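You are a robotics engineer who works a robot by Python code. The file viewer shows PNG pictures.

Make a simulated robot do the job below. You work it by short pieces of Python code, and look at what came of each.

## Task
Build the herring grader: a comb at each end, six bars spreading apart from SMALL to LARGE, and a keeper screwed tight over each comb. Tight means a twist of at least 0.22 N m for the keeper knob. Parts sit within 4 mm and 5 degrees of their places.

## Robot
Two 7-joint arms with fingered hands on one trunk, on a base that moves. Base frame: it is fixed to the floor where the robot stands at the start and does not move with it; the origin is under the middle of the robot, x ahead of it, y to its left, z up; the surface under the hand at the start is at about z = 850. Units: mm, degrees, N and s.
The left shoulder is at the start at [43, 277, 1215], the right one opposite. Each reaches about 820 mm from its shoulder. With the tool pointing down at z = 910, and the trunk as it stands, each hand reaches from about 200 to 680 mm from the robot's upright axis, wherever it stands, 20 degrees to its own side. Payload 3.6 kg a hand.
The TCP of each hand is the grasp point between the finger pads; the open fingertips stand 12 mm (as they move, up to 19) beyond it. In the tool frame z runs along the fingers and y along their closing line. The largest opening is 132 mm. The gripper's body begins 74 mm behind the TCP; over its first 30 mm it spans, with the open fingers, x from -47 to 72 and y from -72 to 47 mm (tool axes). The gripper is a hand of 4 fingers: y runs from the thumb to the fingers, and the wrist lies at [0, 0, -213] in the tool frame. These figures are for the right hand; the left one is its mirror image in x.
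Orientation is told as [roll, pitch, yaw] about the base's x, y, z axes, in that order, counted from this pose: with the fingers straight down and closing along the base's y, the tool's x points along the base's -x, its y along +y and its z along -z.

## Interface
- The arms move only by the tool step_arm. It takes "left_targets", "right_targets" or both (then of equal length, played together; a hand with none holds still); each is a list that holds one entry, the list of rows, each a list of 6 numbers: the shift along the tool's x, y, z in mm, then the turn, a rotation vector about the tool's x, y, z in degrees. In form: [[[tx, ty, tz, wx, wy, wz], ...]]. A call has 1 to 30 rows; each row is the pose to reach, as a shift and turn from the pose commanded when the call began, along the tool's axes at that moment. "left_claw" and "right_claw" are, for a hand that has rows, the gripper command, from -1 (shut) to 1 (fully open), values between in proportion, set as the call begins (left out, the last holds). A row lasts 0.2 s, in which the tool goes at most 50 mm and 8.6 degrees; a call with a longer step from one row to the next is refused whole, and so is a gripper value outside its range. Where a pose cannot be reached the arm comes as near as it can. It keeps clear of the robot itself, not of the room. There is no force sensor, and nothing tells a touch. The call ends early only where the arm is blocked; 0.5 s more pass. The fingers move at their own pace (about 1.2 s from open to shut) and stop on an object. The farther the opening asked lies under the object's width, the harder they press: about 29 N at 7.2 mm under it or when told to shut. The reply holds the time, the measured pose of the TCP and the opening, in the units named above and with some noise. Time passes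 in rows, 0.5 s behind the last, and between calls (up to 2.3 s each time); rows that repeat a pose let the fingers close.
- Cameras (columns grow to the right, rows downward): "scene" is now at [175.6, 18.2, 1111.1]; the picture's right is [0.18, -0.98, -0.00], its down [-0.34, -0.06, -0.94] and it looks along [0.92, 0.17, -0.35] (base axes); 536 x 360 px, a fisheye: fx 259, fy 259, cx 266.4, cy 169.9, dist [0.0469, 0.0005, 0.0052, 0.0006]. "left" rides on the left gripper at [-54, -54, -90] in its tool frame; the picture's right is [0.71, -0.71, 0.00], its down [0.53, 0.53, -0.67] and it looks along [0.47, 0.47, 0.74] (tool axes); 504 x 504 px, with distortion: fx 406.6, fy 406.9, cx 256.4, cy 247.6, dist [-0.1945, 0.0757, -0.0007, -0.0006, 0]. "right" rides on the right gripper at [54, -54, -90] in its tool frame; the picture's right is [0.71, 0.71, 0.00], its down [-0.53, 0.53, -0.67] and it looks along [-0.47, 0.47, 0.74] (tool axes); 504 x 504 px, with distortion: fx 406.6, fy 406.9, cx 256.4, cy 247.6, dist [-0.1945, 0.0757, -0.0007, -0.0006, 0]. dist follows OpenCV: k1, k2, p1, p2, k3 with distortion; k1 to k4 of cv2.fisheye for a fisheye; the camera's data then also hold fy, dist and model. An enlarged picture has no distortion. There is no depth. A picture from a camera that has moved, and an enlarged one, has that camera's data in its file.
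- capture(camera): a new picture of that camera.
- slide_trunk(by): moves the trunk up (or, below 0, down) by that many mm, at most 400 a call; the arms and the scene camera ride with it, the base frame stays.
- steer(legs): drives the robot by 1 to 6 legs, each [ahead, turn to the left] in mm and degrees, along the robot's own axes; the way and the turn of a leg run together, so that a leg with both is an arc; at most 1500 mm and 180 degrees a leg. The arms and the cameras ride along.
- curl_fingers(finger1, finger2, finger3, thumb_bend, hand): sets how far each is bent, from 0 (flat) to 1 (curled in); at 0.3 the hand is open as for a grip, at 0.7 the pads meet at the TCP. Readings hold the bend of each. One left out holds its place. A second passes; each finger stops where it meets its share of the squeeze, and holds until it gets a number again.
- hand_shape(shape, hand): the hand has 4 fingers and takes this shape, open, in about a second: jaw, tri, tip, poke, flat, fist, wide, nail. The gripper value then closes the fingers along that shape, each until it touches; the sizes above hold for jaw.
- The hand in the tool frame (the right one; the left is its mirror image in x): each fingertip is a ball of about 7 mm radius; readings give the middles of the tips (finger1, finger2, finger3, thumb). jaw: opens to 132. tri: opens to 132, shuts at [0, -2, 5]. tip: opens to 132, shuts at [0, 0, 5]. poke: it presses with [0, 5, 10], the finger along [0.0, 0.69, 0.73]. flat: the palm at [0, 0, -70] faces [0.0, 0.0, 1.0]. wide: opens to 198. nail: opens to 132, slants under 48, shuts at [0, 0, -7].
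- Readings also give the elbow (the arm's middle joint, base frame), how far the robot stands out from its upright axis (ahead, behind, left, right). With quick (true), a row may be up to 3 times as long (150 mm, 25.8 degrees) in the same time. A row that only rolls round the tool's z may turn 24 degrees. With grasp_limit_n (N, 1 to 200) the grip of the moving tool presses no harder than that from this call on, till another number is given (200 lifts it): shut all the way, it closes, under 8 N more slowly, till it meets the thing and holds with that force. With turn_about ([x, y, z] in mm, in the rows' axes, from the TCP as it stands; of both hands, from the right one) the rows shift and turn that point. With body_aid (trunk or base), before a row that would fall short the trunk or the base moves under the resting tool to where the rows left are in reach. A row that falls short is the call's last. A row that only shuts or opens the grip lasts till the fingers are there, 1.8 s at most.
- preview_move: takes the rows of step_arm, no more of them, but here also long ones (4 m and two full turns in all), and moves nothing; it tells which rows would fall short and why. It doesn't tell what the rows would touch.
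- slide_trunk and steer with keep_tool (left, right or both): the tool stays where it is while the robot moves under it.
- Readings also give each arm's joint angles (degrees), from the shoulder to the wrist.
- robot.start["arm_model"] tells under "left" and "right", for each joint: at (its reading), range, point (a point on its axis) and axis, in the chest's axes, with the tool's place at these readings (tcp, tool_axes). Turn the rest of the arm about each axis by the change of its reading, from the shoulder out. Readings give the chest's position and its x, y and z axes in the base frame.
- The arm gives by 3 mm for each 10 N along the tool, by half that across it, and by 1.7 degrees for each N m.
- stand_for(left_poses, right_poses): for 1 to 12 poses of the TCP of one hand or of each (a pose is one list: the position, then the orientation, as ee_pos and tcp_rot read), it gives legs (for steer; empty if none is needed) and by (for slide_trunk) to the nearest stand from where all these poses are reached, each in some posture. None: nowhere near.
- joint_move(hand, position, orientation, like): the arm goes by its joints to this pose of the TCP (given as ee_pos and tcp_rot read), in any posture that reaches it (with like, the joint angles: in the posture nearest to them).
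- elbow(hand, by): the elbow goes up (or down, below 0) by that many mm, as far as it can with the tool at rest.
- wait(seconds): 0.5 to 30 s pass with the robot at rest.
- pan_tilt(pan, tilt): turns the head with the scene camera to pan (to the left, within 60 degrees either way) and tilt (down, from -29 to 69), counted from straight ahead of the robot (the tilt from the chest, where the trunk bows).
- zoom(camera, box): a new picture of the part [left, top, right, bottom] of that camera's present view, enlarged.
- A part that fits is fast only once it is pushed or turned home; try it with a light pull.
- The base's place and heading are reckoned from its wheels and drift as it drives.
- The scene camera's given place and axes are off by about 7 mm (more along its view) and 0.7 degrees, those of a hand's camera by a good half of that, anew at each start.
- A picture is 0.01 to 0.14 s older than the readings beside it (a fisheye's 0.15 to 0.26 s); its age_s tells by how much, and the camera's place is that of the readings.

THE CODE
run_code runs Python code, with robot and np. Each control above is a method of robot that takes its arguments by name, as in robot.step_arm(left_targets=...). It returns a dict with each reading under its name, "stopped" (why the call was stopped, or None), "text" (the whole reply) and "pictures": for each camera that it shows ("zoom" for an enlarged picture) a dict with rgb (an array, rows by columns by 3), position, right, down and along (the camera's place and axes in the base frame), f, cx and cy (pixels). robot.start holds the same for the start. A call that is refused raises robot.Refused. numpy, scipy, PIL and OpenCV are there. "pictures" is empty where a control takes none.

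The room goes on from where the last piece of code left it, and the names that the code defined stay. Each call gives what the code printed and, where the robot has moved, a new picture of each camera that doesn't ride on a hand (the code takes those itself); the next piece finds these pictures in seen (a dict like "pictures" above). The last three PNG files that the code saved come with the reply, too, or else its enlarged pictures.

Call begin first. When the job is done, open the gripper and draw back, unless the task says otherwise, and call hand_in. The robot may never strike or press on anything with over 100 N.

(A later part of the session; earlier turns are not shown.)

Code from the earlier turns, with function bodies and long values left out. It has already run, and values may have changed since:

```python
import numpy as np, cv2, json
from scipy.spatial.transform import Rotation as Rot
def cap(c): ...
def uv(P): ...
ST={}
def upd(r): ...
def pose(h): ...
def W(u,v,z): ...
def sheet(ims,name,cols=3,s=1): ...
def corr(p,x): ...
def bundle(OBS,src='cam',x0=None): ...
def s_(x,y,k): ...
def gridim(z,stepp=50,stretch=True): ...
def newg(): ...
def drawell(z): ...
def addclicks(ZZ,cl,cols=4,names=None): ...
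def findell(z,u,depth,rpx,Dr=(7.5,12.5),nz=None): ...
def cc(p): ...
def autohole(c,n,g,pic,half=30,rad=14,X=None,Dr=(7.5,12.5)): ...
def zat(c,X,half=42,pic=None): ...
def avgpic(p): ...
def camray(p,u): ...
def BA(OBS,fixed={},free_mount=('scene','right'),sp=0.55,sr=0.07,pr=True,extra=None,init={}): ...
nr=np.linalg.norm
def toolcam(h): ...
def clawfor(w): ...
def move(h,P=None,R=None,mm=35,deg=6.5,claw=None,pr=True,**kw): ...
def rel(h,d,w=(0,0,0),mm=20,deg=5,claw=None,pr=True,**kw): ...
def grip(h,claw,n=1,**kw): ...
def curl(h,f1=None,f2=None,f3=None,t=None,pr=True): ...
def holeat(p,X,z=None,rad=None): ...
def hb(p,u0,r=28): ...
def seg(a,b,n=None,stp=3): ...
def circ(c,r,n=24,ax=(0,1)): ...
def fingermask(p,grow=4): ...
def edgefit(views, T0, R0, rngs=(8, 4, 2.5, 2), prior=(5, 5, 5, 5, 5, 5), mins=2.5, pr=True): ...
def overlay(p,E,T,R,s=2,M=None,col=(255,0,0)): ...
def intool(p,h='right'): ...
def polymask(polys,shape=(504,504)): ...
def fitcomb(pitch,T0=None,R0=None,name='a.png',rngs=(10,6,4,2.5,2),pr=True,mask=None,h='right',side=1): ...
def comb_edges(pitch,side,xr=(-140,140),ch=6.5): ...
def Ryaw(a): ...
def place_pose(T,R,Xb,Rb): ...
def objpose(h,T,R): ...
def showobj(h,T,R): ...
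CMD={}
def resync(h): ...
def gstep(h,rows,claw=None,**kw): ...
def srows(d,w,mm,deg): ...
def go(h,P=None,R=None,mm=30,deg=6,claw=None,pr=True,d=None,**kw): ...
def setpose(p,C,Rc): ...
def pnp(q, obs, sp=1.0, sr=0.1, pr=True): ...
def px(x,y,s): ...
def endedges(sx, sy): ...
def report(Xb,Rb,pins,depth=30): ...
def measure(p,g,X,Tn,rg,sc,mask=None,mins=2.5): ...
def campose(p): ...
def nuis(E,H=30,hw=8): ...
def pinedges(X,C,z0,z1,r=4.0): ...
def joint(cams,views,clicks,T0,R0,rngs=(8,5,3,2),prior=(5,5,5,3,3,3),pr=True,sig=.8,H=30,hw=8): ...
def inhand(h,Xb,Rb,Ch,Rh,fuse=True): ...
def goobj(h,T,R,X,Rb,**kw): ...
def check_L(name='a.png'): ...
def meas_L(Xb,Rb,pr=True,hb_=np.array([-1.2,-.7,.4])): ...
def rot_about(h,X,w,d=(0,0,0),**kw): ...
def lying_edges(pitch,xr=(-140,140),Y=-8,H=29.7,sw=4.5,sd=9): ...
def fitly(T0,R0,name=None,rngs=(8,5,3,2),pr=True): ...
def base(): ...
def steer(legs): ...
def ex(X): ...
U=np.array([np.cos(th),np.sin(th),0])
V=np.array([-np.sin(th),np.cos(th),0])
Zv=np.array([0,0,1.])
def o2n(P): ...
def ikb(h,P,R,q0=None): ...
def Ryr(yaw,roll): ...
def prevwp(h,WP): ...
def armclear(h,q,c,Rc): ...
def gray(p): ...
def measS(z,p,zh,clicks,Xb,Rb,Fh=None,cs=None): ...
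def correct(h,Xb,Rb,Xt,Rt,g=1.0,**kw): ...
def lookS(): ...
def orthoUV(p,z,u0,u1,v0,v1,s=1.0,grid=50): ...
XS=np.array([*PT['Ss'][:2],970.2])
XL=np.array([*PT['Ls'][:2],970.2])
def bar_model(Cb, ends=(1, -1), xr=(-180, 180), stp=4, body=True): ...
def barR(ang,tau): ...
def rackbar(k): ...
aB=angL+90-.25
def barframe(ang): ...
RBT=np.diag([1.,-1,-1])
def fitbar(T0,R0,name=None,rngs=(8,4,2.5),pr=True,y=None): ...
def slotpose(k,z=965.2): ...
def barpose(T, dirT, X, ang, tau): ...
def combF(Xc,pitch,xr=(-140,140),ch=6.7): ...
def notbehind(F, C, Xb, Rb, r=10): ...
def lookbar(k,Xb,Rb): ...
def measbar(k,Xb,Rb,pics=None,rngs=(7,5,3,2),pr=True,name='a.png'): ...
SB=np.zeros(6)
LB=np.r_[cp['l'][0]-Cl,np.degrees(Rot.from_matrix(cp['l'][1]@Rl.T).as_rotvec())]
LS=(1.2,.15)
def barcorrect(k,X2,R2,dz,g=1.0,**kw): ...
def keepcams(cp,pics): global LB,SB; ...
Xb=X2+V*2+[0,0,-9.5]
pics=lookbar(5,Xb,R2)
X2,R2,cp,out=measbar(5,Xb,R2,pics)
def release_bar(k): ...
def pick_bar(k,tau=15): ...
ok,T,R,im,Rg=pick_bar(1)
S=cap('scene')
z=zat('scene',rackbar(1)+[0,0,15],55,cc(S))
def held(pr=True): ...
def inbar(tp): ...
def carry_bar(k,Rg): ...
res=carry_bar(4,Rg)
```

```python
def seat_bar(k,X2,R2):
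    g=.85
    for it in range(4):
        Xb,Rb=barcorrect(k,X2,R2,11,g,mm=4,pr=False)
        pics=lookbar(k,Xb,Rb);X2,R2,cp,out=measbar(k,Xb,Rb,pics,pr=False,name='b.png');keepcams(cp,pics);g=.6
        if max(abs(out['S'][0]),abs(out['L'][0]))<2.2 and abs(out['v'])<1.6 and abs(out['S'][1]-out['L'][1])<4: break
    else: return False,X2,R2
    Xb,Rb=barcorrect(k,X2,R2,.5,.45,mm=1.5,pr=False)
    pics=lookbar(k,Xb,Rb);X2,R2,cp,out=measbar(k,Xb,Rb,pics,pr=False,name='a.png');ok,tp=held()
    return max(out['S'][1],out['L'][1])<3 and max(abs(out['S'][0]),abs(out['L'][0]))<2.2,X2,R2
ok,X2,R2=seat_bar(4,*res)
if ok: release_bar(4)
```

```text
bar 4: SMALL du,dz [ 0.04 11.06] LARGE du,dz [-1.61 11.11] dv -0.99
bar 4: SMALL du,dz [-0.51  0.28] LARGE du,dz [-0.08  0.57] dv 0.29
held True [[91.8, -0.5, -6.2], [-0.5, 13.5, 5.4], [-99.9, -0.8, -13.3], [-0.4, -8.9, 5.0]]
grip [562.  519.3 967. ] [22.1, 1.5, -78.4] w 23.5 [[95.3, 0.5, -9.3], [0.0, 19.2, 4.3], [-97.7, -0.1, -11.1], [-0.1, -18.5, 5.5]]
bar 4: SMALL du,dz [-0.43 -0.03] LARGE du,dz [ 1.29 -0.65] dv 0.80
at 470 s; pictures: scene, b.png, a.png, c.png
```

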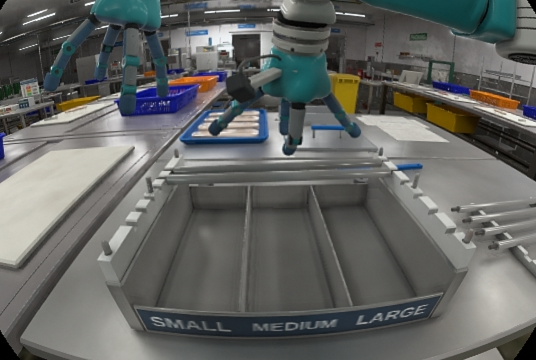

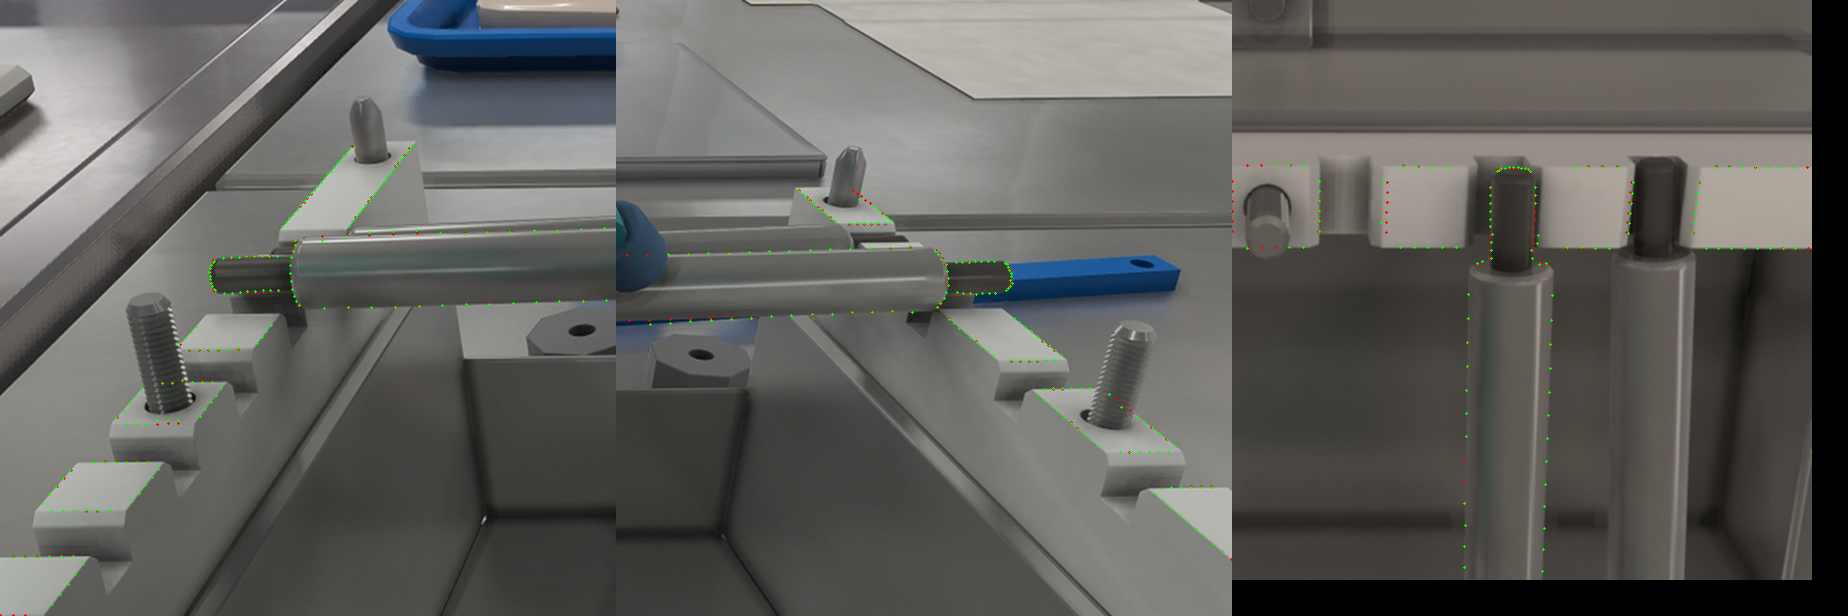

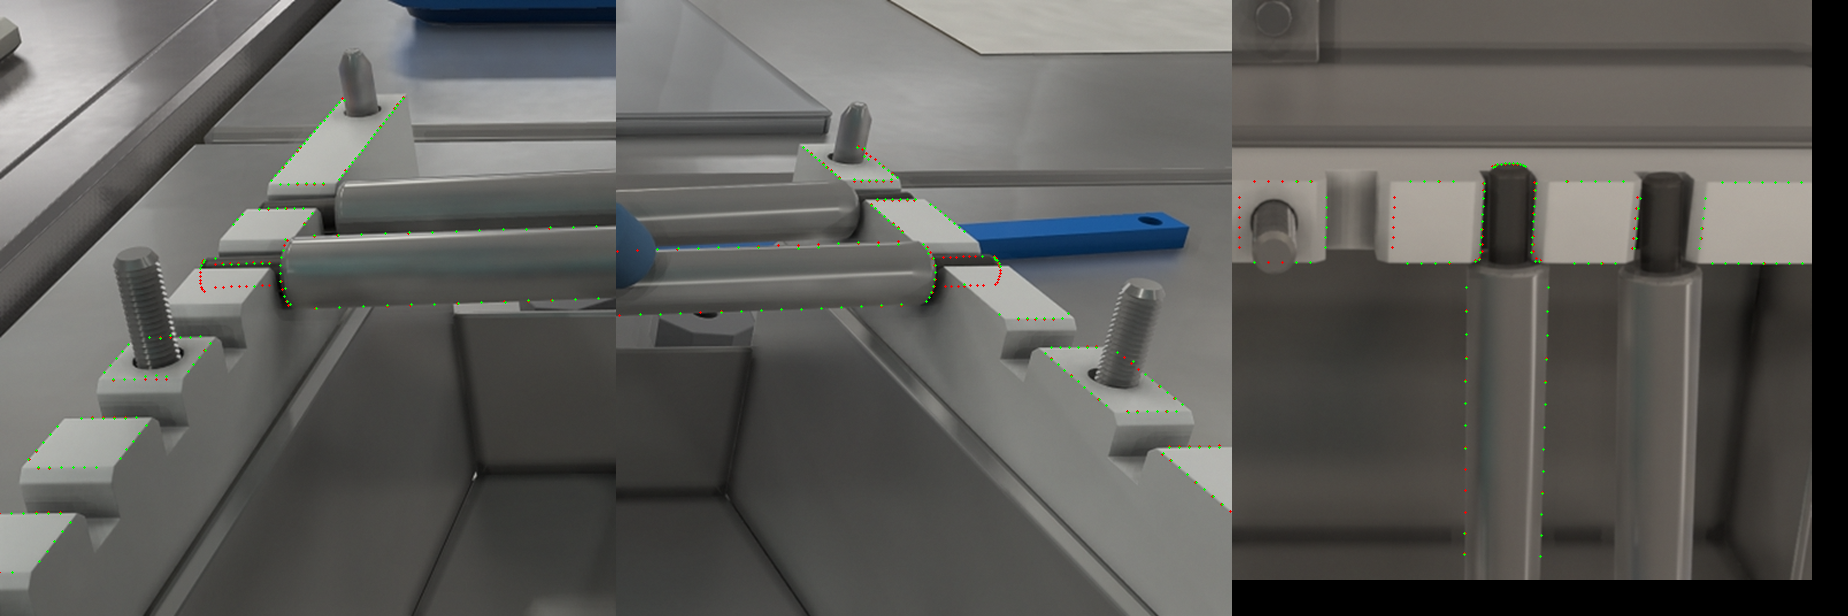

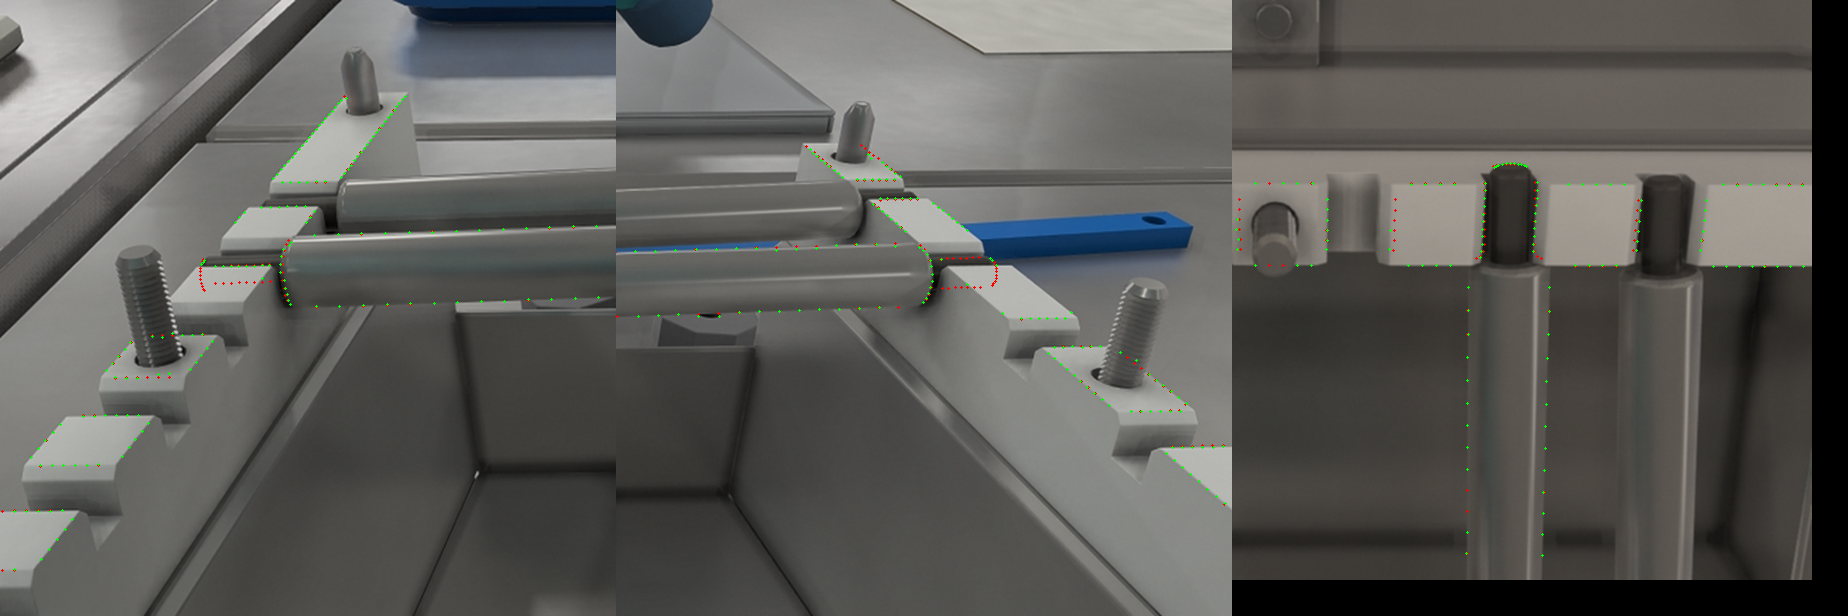

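```python
ok,T,R,im,Rg=pick_bar(2)
res=carry_bar(3,Rg) if ok else None
```

```text
right meas [543.  -52.8 873.1] [14.8, -0.4, -81.9] cmd-target [-0.14 -0.45  0.86] inn [-0.56 -1.87  3.55] [-0.42  0.14 -0.31] q [35.2, 108.1, -96.1, 97.3, 111.1, -15.3, 3.4]
side tips z -10.7 -8.6
right meas [543.2 -51.9 870.2] [14.8, 0.2, -81.8] cmd-target [-0.18 -0.12  0.45] inn [-0.87 -0.61  2.25] [ 0.26  0.2  -0.15] q [34.9, 107.8, -96.0, 96.9, 113.4, -15.1, 1.2]
side tips z -10.7 -12.5
grip [543.7 -52.6 869.9] [14.8, 0.1, -81.8] w 7.7 [[98.7, -0.5, -12.3], [-0.3, 12.0, 5.7], [-98.5, 0.2, -12.5], [-0.9, -9.0, 5.1]]
bar in tool [0.   1.5  0.53] dir [57.29 -0.    0.78] tips [[98.7, -0.5, -12.3], [-0.3, 12.0, 5.7], [-98.5, 0.2, -12.5], [-0.9, -9.0, 5.1]] 7.2
held True
held True [[98.7, -0.5, -12.3], [-0.3, 12.0, 5.7], [-98.5, 0.2, -12.5], [-0.9, -9.0, 5.1]]
held True [[99.4, 0.0, -12.5], [-0.3, 12.0, 5.7], [-98.5, 0.2, -12.5], [-0.9, -9.0, 5.1]]
held True [[98.9, 0.0, -11.9], [-0.3, 12.0, 5.7], [-98.5, 0.2, -12.5], [-0.9, -9.0, 5.1]]
right meas [527.9 513.7 985.4] [22.0, 0.3, -80.5] cmd-target [ 0.07  0.23 -0.89] inn [ 0.18  0.6  -2.31] [ 0.13  0.02 -0.1 ] q [67.0, 43.3, -68.2, 110.1, 55.0, -91.8, 95.0]
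['sE n61 0.44', 'sF n122 0.25', 'sE n61 0.32', 'sF n125 0.37', 'lE n59 0.25', 'lF n57 0.61'] clk []
 obj dx [ 0.83  0.27 -0.02  0.   -0.05  0.7 ] sd [0.13 0.14 0.08 0.01 0.03 0.05]
 cam s [-0.02  0.11 -0.05 -0.02  0.   -0.  ]
 cam l [ 0.01 -0.71 -1.86 -0.03  0.01  0.04]
 nuis [-0.12  0.01 -0.37 -0.65 -0.09 -0.08 -0.07 -0.06 -0.29 -0.11  0.13 -0.22  0.31  0.36  0.13]
bar 3: SMALL du,dz [-2.   22.29] LARGE du,dz [ 1.96 21.06] dv 1.39
at 505 s; pictures: scene, a.png
```

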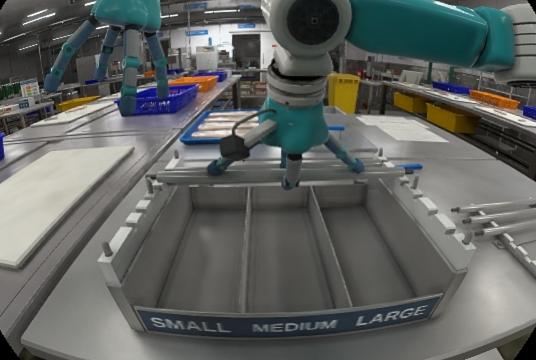

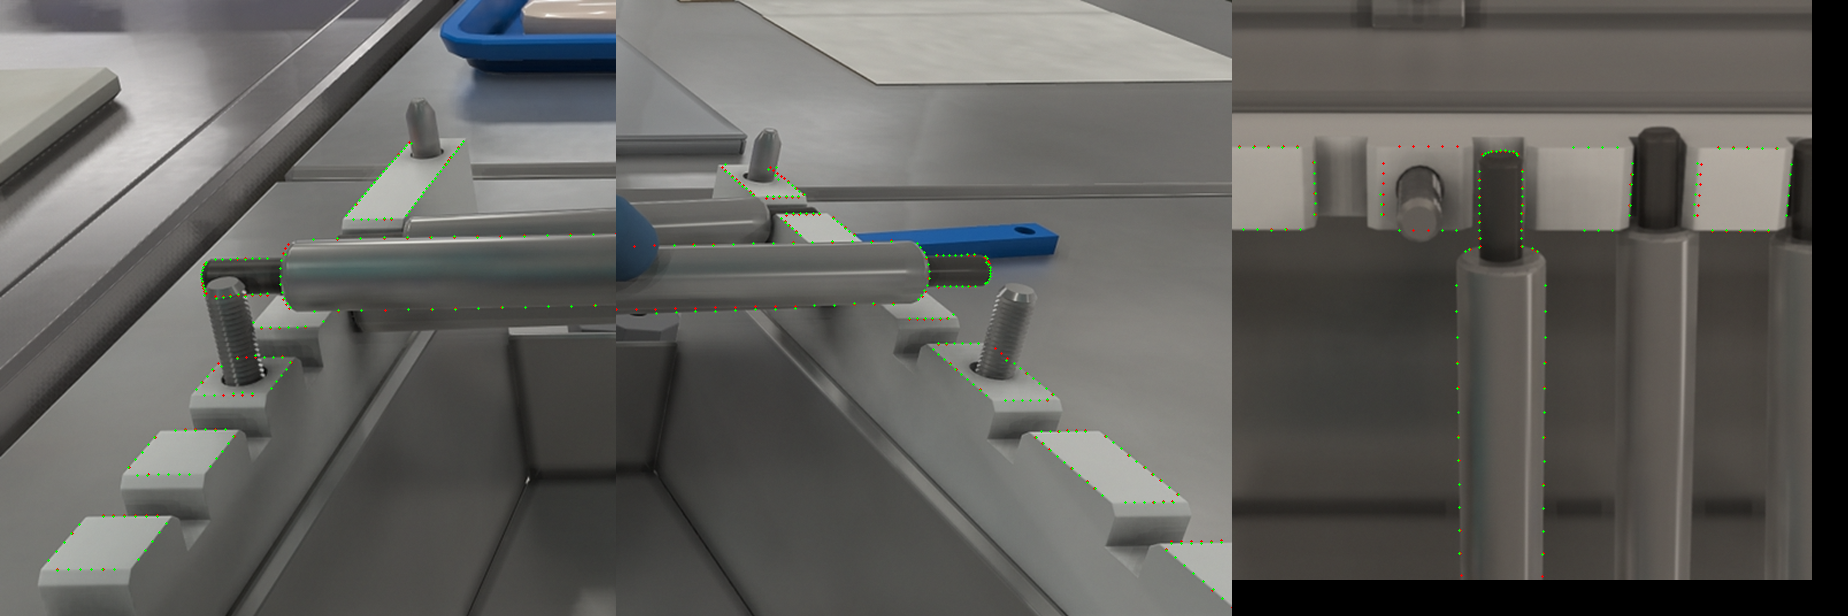

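```python
ok,X2,R2=seat_bar(3,*res)
if ok:
    release_bar(3)
    ok,T,R,im,Rg=pick_bar(3)
    res=carry_bar(2,Rg) if ok else None
```

```text
bar 3: SMALL du,dz [-1.4 11.8] LARGE du,dz [-1.3  10.45] dv 0.79
bar 3: SMALL du,dz [-1.4   0.45] LARGE du,dz [-0.71  0.29] dv 0.37
held True [[98.9, 0.0, -11.9], [-0.3, 12.0, 5.7], [-98.5, 0.2, -12.5], [-0.9, -9.0, 5.1]]
grip [528.7 512.3 964. ] [21.9, 0.0, -80.8] w 25.1 [[98.2, 0.2, -10.9], [0.2, 19.1, 5.4], [-98.0, 0.5, -10.6], [-0.5, -19.2, 5.4]]
bar 3: SMALL du,dz [-1.33  0.61] LARGE du,dz [ 0.78 -0.79] dv -0.08
right meas [584.  -44.4 870.9] [15.1, 0.0, -81.6] cmd-target [-0.25  0.05  0.33] inn [-1.03  0.21  1.35] [ 0.01 -0.1  -0.01] q [28.6, 103.8, -82.9, 90.2, 112.8, -22.1, 1.9]
side tips z -11.6 -11.3
grip [584.5 -44.8 870.9] [15.1, -0.3, -81.8] w 9.9 [[99.1, 0.5, -11.6], [-0.2, 11.7, 5.4], [-97.2, 0.4, -10.2], [0.1, -8.9, 3.3]]
bar in tool [0.   1.25 2.83] dir [57.3   0.   -0.66] tips [[99.1, 0.5, -11.6], [0.3, 11.4, 6.1], [-94.3, 0.5, -6.9], [0.1, -8.9, 3.3]] 9.6
held True
held True [[99.6, -0.2, -14.1], [0.3, 11.4, 6.1], [-94.3, 0.5, -6.9], [-0.2, -10.2, 5.1]]
held True [[99.6, -0.2, -14.1], [0.3, 11.4, 6.1], [-93.1, -0.1, -7.2], [-0.2, -10.2, 5.1]]
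held True [[99.6, -0.2, -14.1], [0.3, 11.4, 6.1], [-93.1, -0.1, -7.2], [-0.2, -10.2, 5.1]]
right meas [494.1 509.  990.6] [21.8, -2.3, -83.2] cmd-target [0.59 0.46 0.43] inn [1.53 1.21 1.12] [-0.41  0.16 -0.22] q [70.7, 41.6, -71.0, 114.8, 58.3, -97.4, 104.2]
['sE n60 0.66', 'sF n147 0.05', 'sE n64 0.30', 'sF n144 0.35', 'lE n58 0.41', 'lF n49 0.23'] clk []
 obj dx [-0.94  0.8   1.47  0.    0.28  0.3 ] sd [0.13 0.14 0.07 0.01 0.03 0.05]
 cam s [ 0.17  0.25 -0.26 -0.05 -0.02 -0.01]
 cam l [-0.4  -0.71 -1.58  0.1   0.01 -0.01]
 nuis [-0.11 -0.14 -0.52 -0.79 -0.11 -0.18 -0.11 -0.07 -0.3  -0.04  0.02 -0.24  0.47  0.44  0.08]
bar 2: SMALL du,dz [ 0.62 24.36] LARGE du,dz [ 1.13 28.82] dv 0.05
at 546 s; pictures: scene, b.png, c.png, a.png
```

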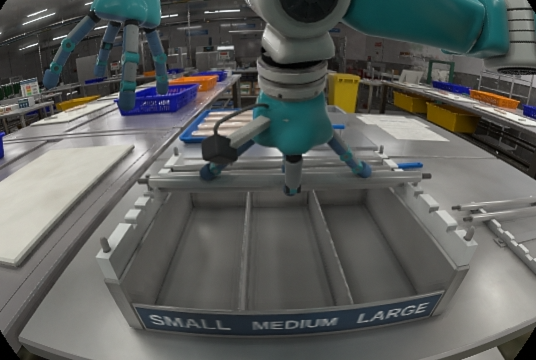

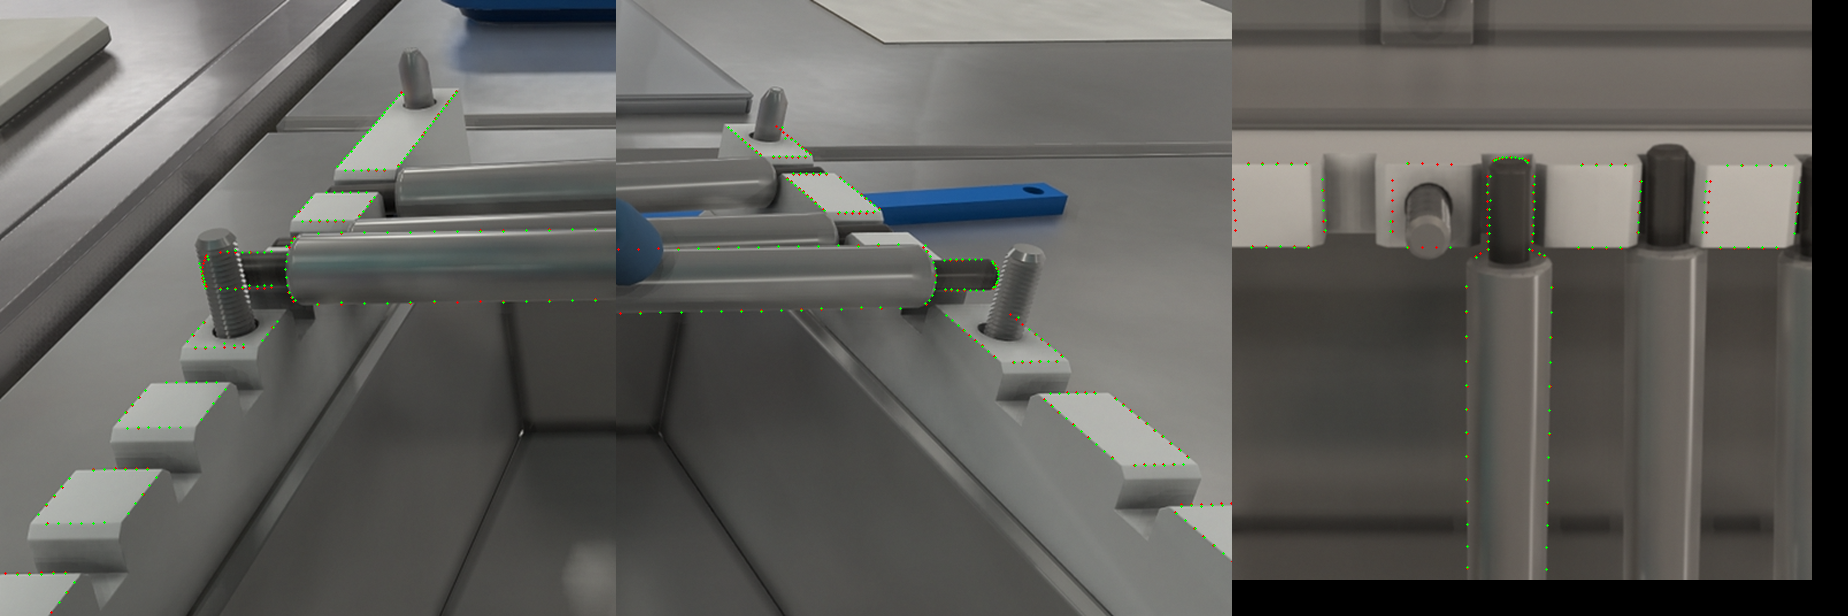

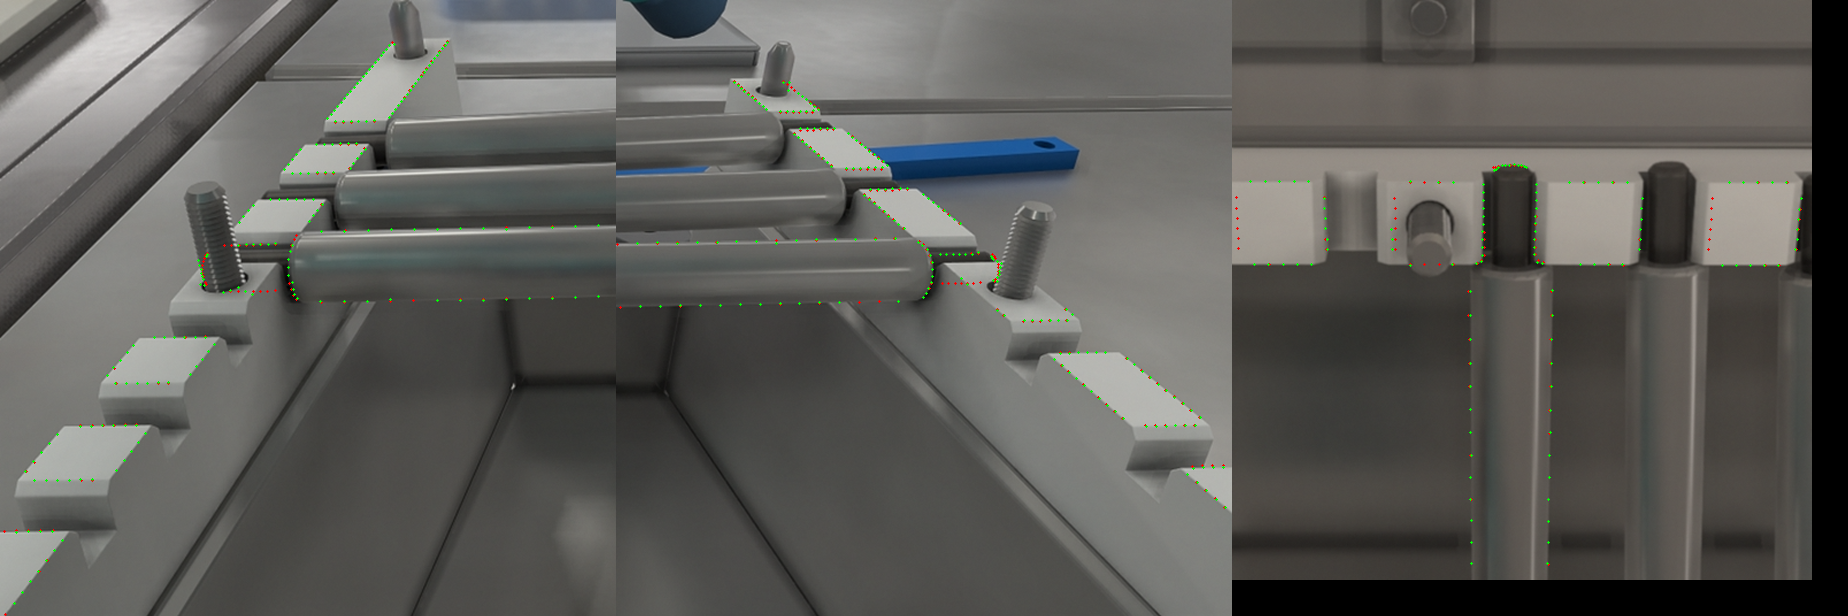

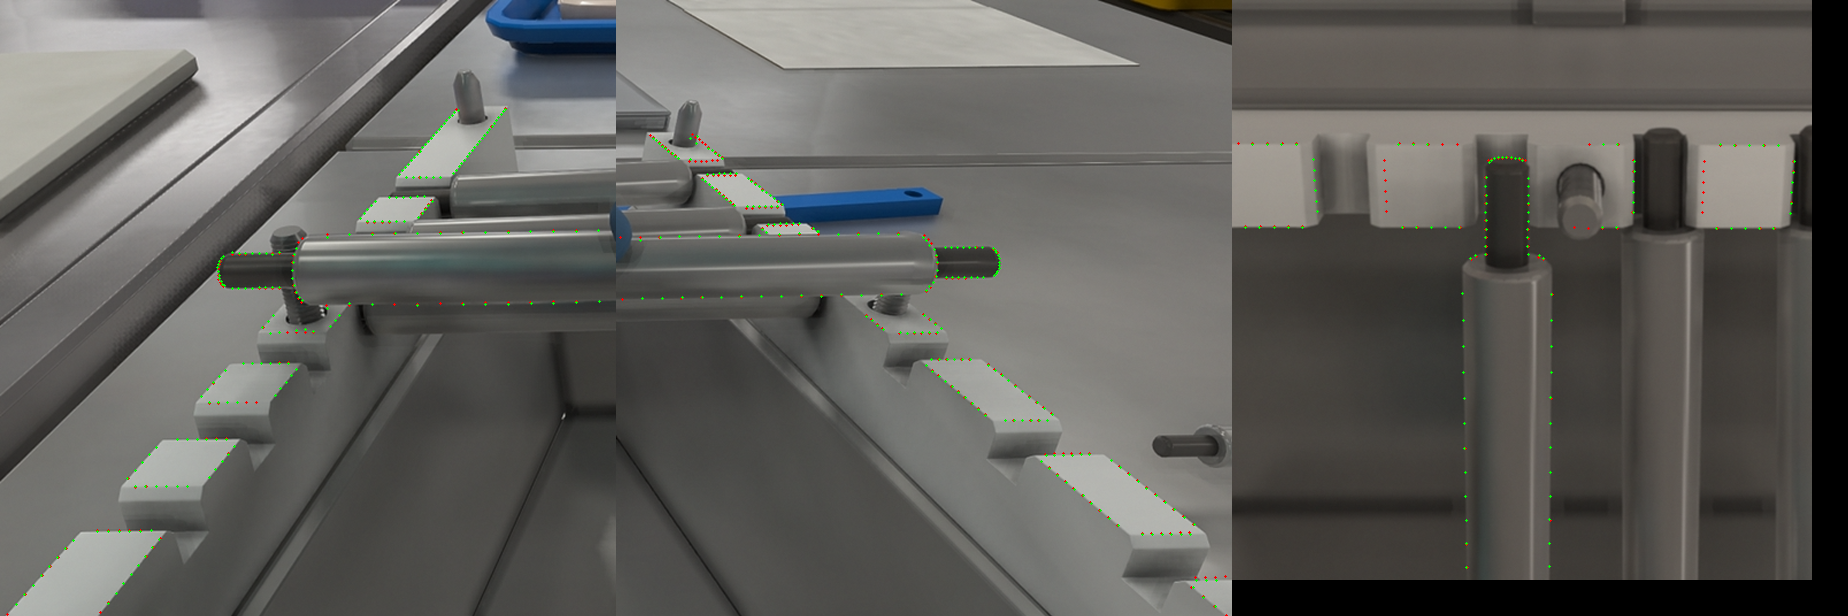

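```python
ok,X2,R2=seat_bar(2,*res)
if ok:
    release_bar(2)
    ok,T,R,im,Rg=pick_bar(4)
    res=carry_bar(1,Rg) if ok else None
```

```text
bar 2: SMALL du,dz [-1.9   8.76] LARGE du,dz [1.07 7.95] dv -0.87
bar 2: SMALL du,dz [-1.85  1.03] LARGE du,dz [ 2.79 -0.58] dv -0.35
held True [[99.6, -0.2, -14.1], [0.3, 11.4, 6.1], [-93.3, 0.0, -5.4], [-0.2, -10.2, 5.1]]
at 549 s; pictures: scene, b.png, a.png
```

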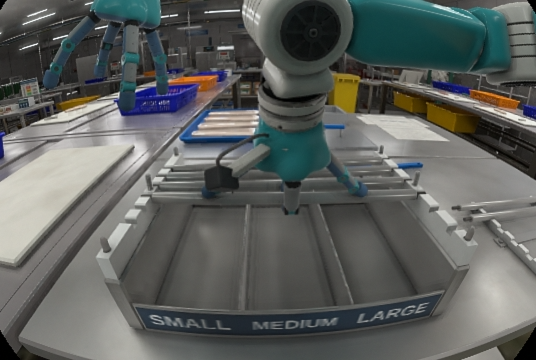

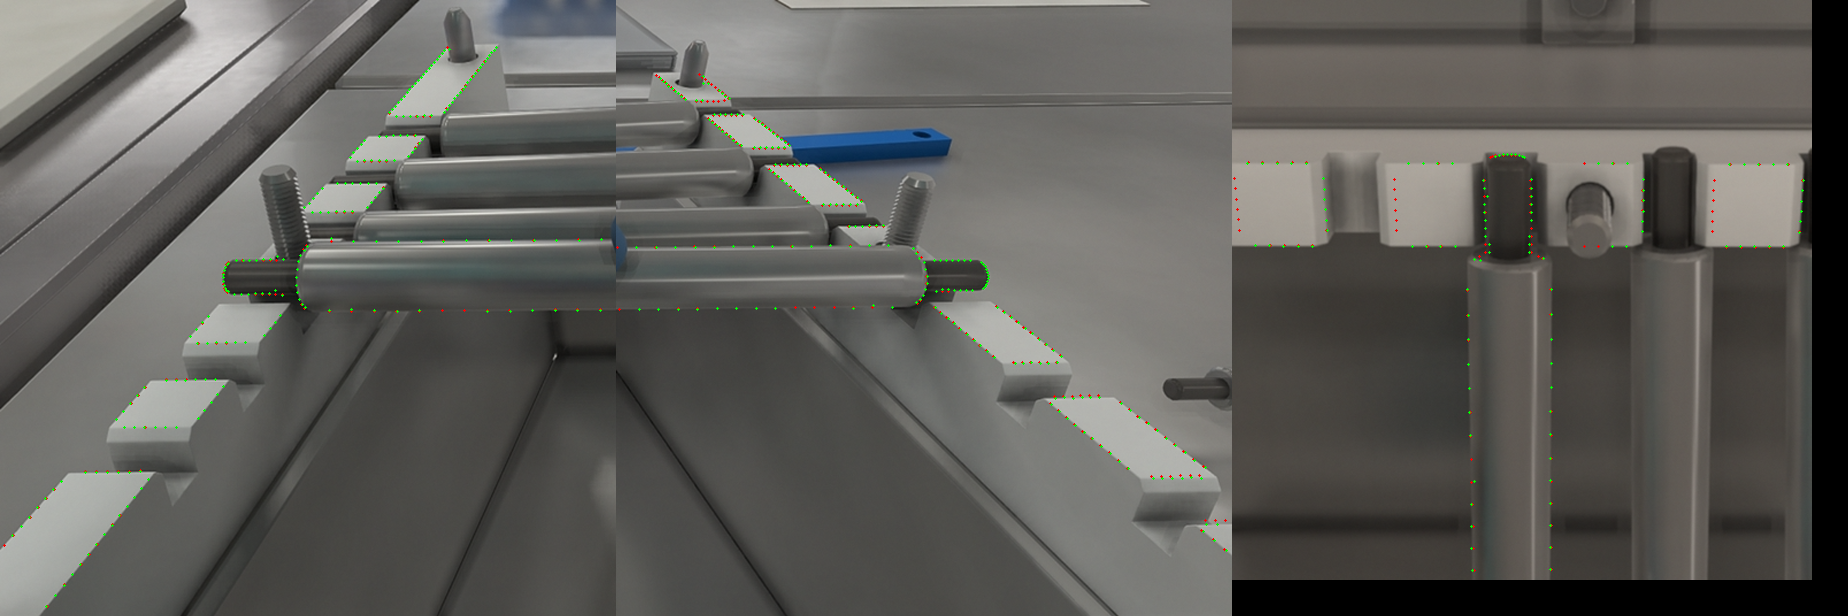

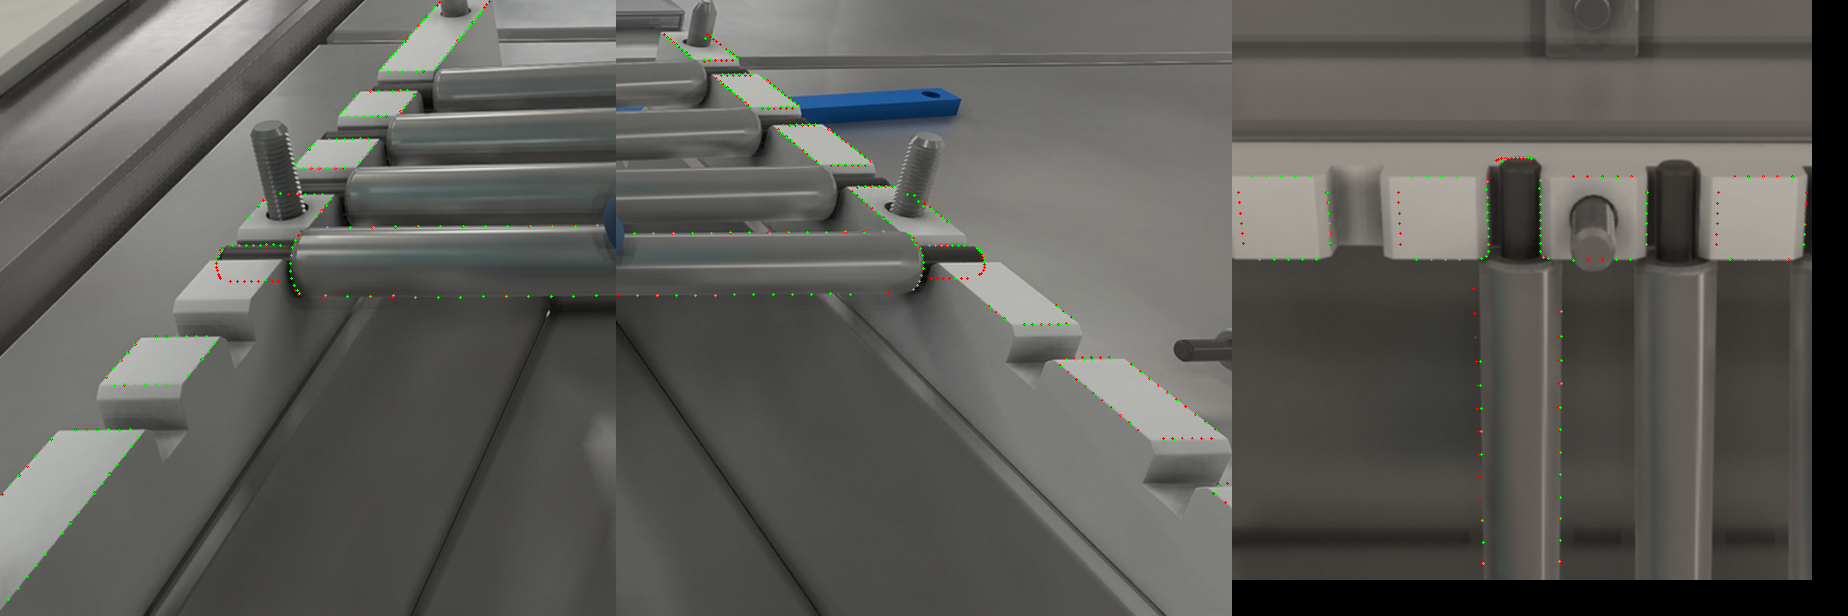

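```python
_combF=combF
def measbar(k,Xb,Rb,pics=None,rngs=(7,5,3,2),pr=True,name='a.png'):
    zS,zL,zl,L=pics or lookbar(k,Xb,Rb)
    Cs_,Rs_=campose(zS);Cl,Rl=campose(L)
    cams={'s':(Cs_+SB[:3],Rot.from_rotvec(np.radians(SB[3:])).as_matrix()@Rs_,.8,.1),'l':(Cl+LB[:3],Rot.from_rotvec(np.radians(LB[3:])).as_matrix()@Rl,LS[0],LS[1])}
    views=[];low=Xb[2]<970
    for pic,cam,Xc,pitch,e,xr in[(zS,'s',XS,30,1,(90,180)),(zL,'s',XL,41.6,-1,(-180,-90)),(zl,'l',XS,30,1,(110,180))]:
        C=cams[cam][0];E,D=bar_model(Rb.T@(C-Xb),(e,),xr,stp=5);F=notbehind(combF(Xc,pitch,ch=5.3 if cam=='l' else 6.7),C,Xb,Rb)
        if low: kk=np.abs(E[:,0])<181;E=E[kk];D=D[kk]
        views.append(dict(cam=cam,p=pic,E=E,D=D,F=F,fs=1,frg=6,mask=None,sc=2,s=1.15))
    X2,R2,cp,ims=joint(cams,views,[],Xb,Rb,rngs=rngs,prior=(3,1.2,1.2,.01,1.5,.6),pr=pr)
    Xs,aS=slotpose(k);out={}
    for nm,e,Xc,pitch in(('S',1,XS,30),('L',-1,XL,41.6)):
        q=X2+R2[:,0]*e*190;t=Xc+U*(k-2.5)*pitch;out[nm]=np.array([(q-t)@U,q[2]-965.2])
    out['v']=(X2-Xs)@V
    print('bar %d: SMALL du,dz'%k,out['S'],'LARGE du,dz',out['L'],'dv %.2f'%out['v'])
    if name: sheet(ims,name,3)
    return X2,R2,cp,out
LB[:3]+=U*1.1
release_bar(2)
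ok,T,R,im,Rg=pick_bar(4)
res=carry_bar(1,Rg) if ok else None
```

```text
grip [493.1 509.6 969. ] [21.8, -1.3, -83.0] w 25.5 [[97.2, 0.0, -10.6], [0.3, 19.3, 5.4], [-96.7, 0.2, -9.6], [-0.2, -19.7, 5.1]]
bar 2: SMALL du,dz [ 0.83 -0.55] LARGE du,dz [ 0.78 -0.5 ] dv 0.83
right meas [626.4 -40.6 871.8] [14.9, 0.0, -81.6] cmd-target [-0.02 -0.56  0.55] inn [-0.1  -2.31  2.25] [-0.01  0.1  -0.01] q [32.2, 98.7, -81.0, 80.9, 116.0, -29.0, -2.5]
side tips z -10.6 -10.4
right meas [626.7 -40.6 871.6] [14.9, 0.1, -81.6] cmd-target [-0.04 -0.36  0.63] inn [-0.21 -1.81  3.14] [ 0.09  0.09 -0.01] q [32.1, 98.6, -80.9, 80.7, 116.1, -29.0, -2.6]
side tips z -10.6 -10.4
right meas [628.3 -40.2 870.8] [15.0, -0.1, -81.6] cmd-target [ 0.17 -0.19  0.58] inn [ 1.   -1.11  3.35] [-0.11 -0.05 -0.01] q [32.3, 98.5, -81.0, 80.6, 115.7, -29.1, -2.3]
grip [627.7 -39.5 869.9] [15.0, 0.3, -81.5] w 8.7 [[97.8, 0.5, -11.0], [-0.4, 11.9, 6.6], [-98.9, 0.6, -11.6], [-0.4, -8.9, 4.5]]
bar in tool [-0.    1.5   1.61] dir [57.3 -0.   0.6] tips [[96.9, -0.5, -9.6], [-0.4, 11.9, 6.6], [-97.0, 0.0, -11.2], [-0.4, -8.9, 4.5]] 8.7
held True
held True [[96.9, -0.5, -9.6], [-0.4, 11.9, 6.6], [-97.0, 0.0, -11.2], [0.6, -8.7, 4.8]]
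held True [[96.9, -0.5, -9.6], [-0.4, 11.9, 6.6], [-96.8, -0.1, -9.8], [0.6, -8.7, 4.8]]
held True [[96.9, -0.5, -9.6], [-0.4, 11.9, 6.6], [-96.8, -0.1, -9.8], [-0.7, -9.7, 5.1]]
right meas [456.8 501.4 989.6] [21.9, 0.1, -83.9] cmd-target [ 0.17 -0.35 -0.22] inn [ 0.43 -0.92 -0.58] [0.03 0.1  0.04] q [70.0, 41.2, -72.6, 122.3, 57.1, -98.7, 112.8]
['sE n63 0.56', 'sF n164 0.06', 'sE n62 0.30', 'sF n151 0.41', 'lE n59 0.25', 'lF n66 0.37'] clk []
 obj dx [2.37 0.93 2.64 0.   0.07 0.17] sd [0.13 0.12 0.08 0.01 0.03 0.04]
 cam s [ 0.12  0.24 -0.14 -0.03 -0.01  0.01]
 cam l [ 0.9   0.1   0.4  -0.01 -0.13 -0.05]
 nuis [-0.11 -0.16  0.1  -0.19 -0.09 -0.15 -0.12  0.04 -0.11 -0.04  0.03 -0.19  0.04 -0.11  0.12]
bar 1: SMALL du,dz [-1.22 25.97] LARGE du,dz [ 0.16 26.15] dv 1.44
at 588 s; pictures: scene, c.png, a.png
```

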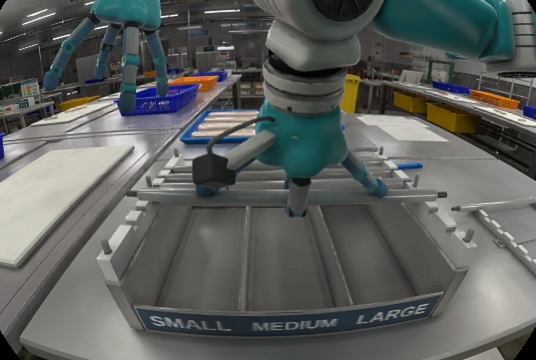

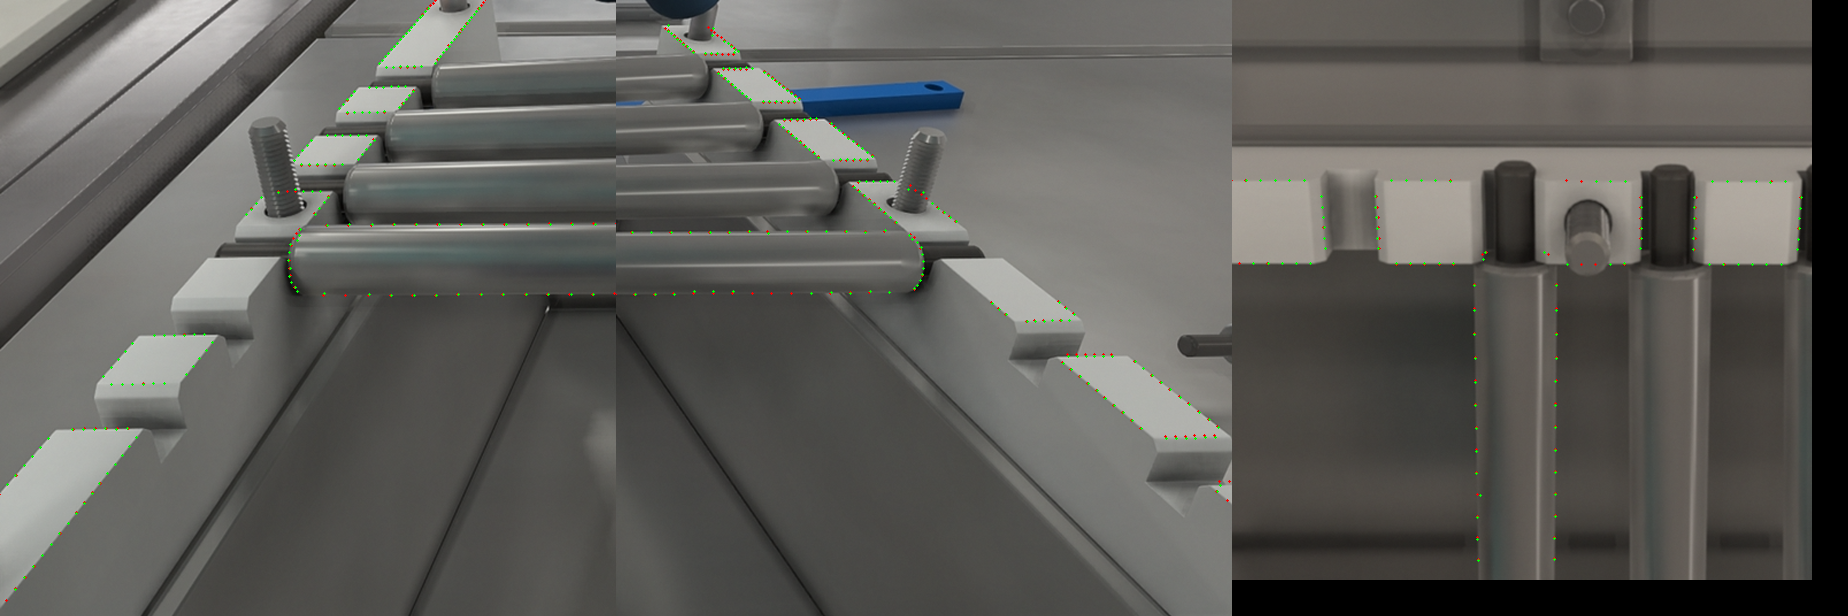

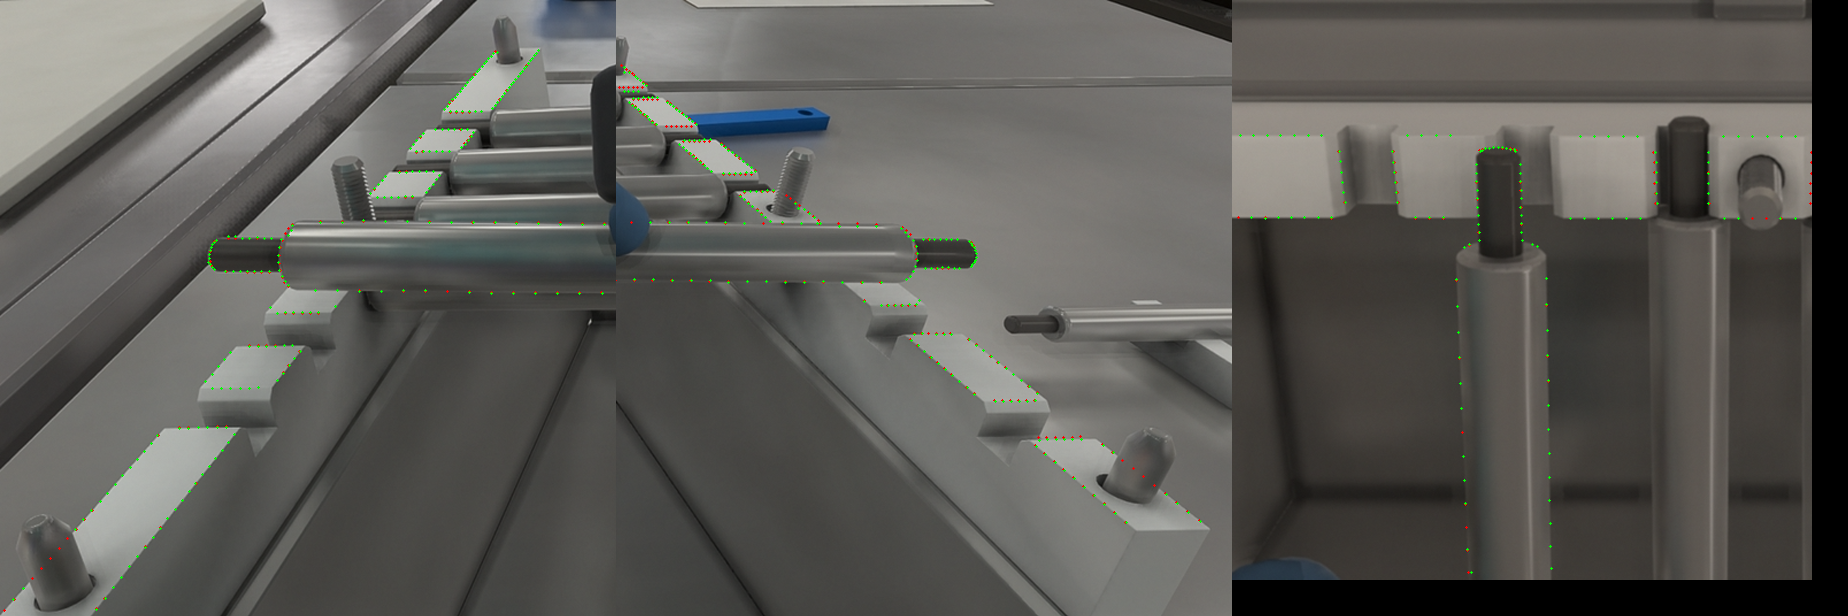

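```python
import inspect
ok,X2,R2=seat_bar(1,*res)
print(ok,X2)
```

```text
bar 1: SMALL du,dz [-0.49 10.73] LARGE du,dz [ 0.54 11.23] dv -0.19
bar 1: SMALL du,dz [-1.29 -0.18] LARGE du,dz [ 0.73 -0.59] dv -0.00
held True [[96.9, -0.5, -9.6], [-0.4, 11.9, 6.6], [-96.8, -0.1, -9.8], [0.5, -9.5, 5.3]]
True [457.66 502.44 964.82]
at 592 s; pictures: scene, b.png, a.png
```

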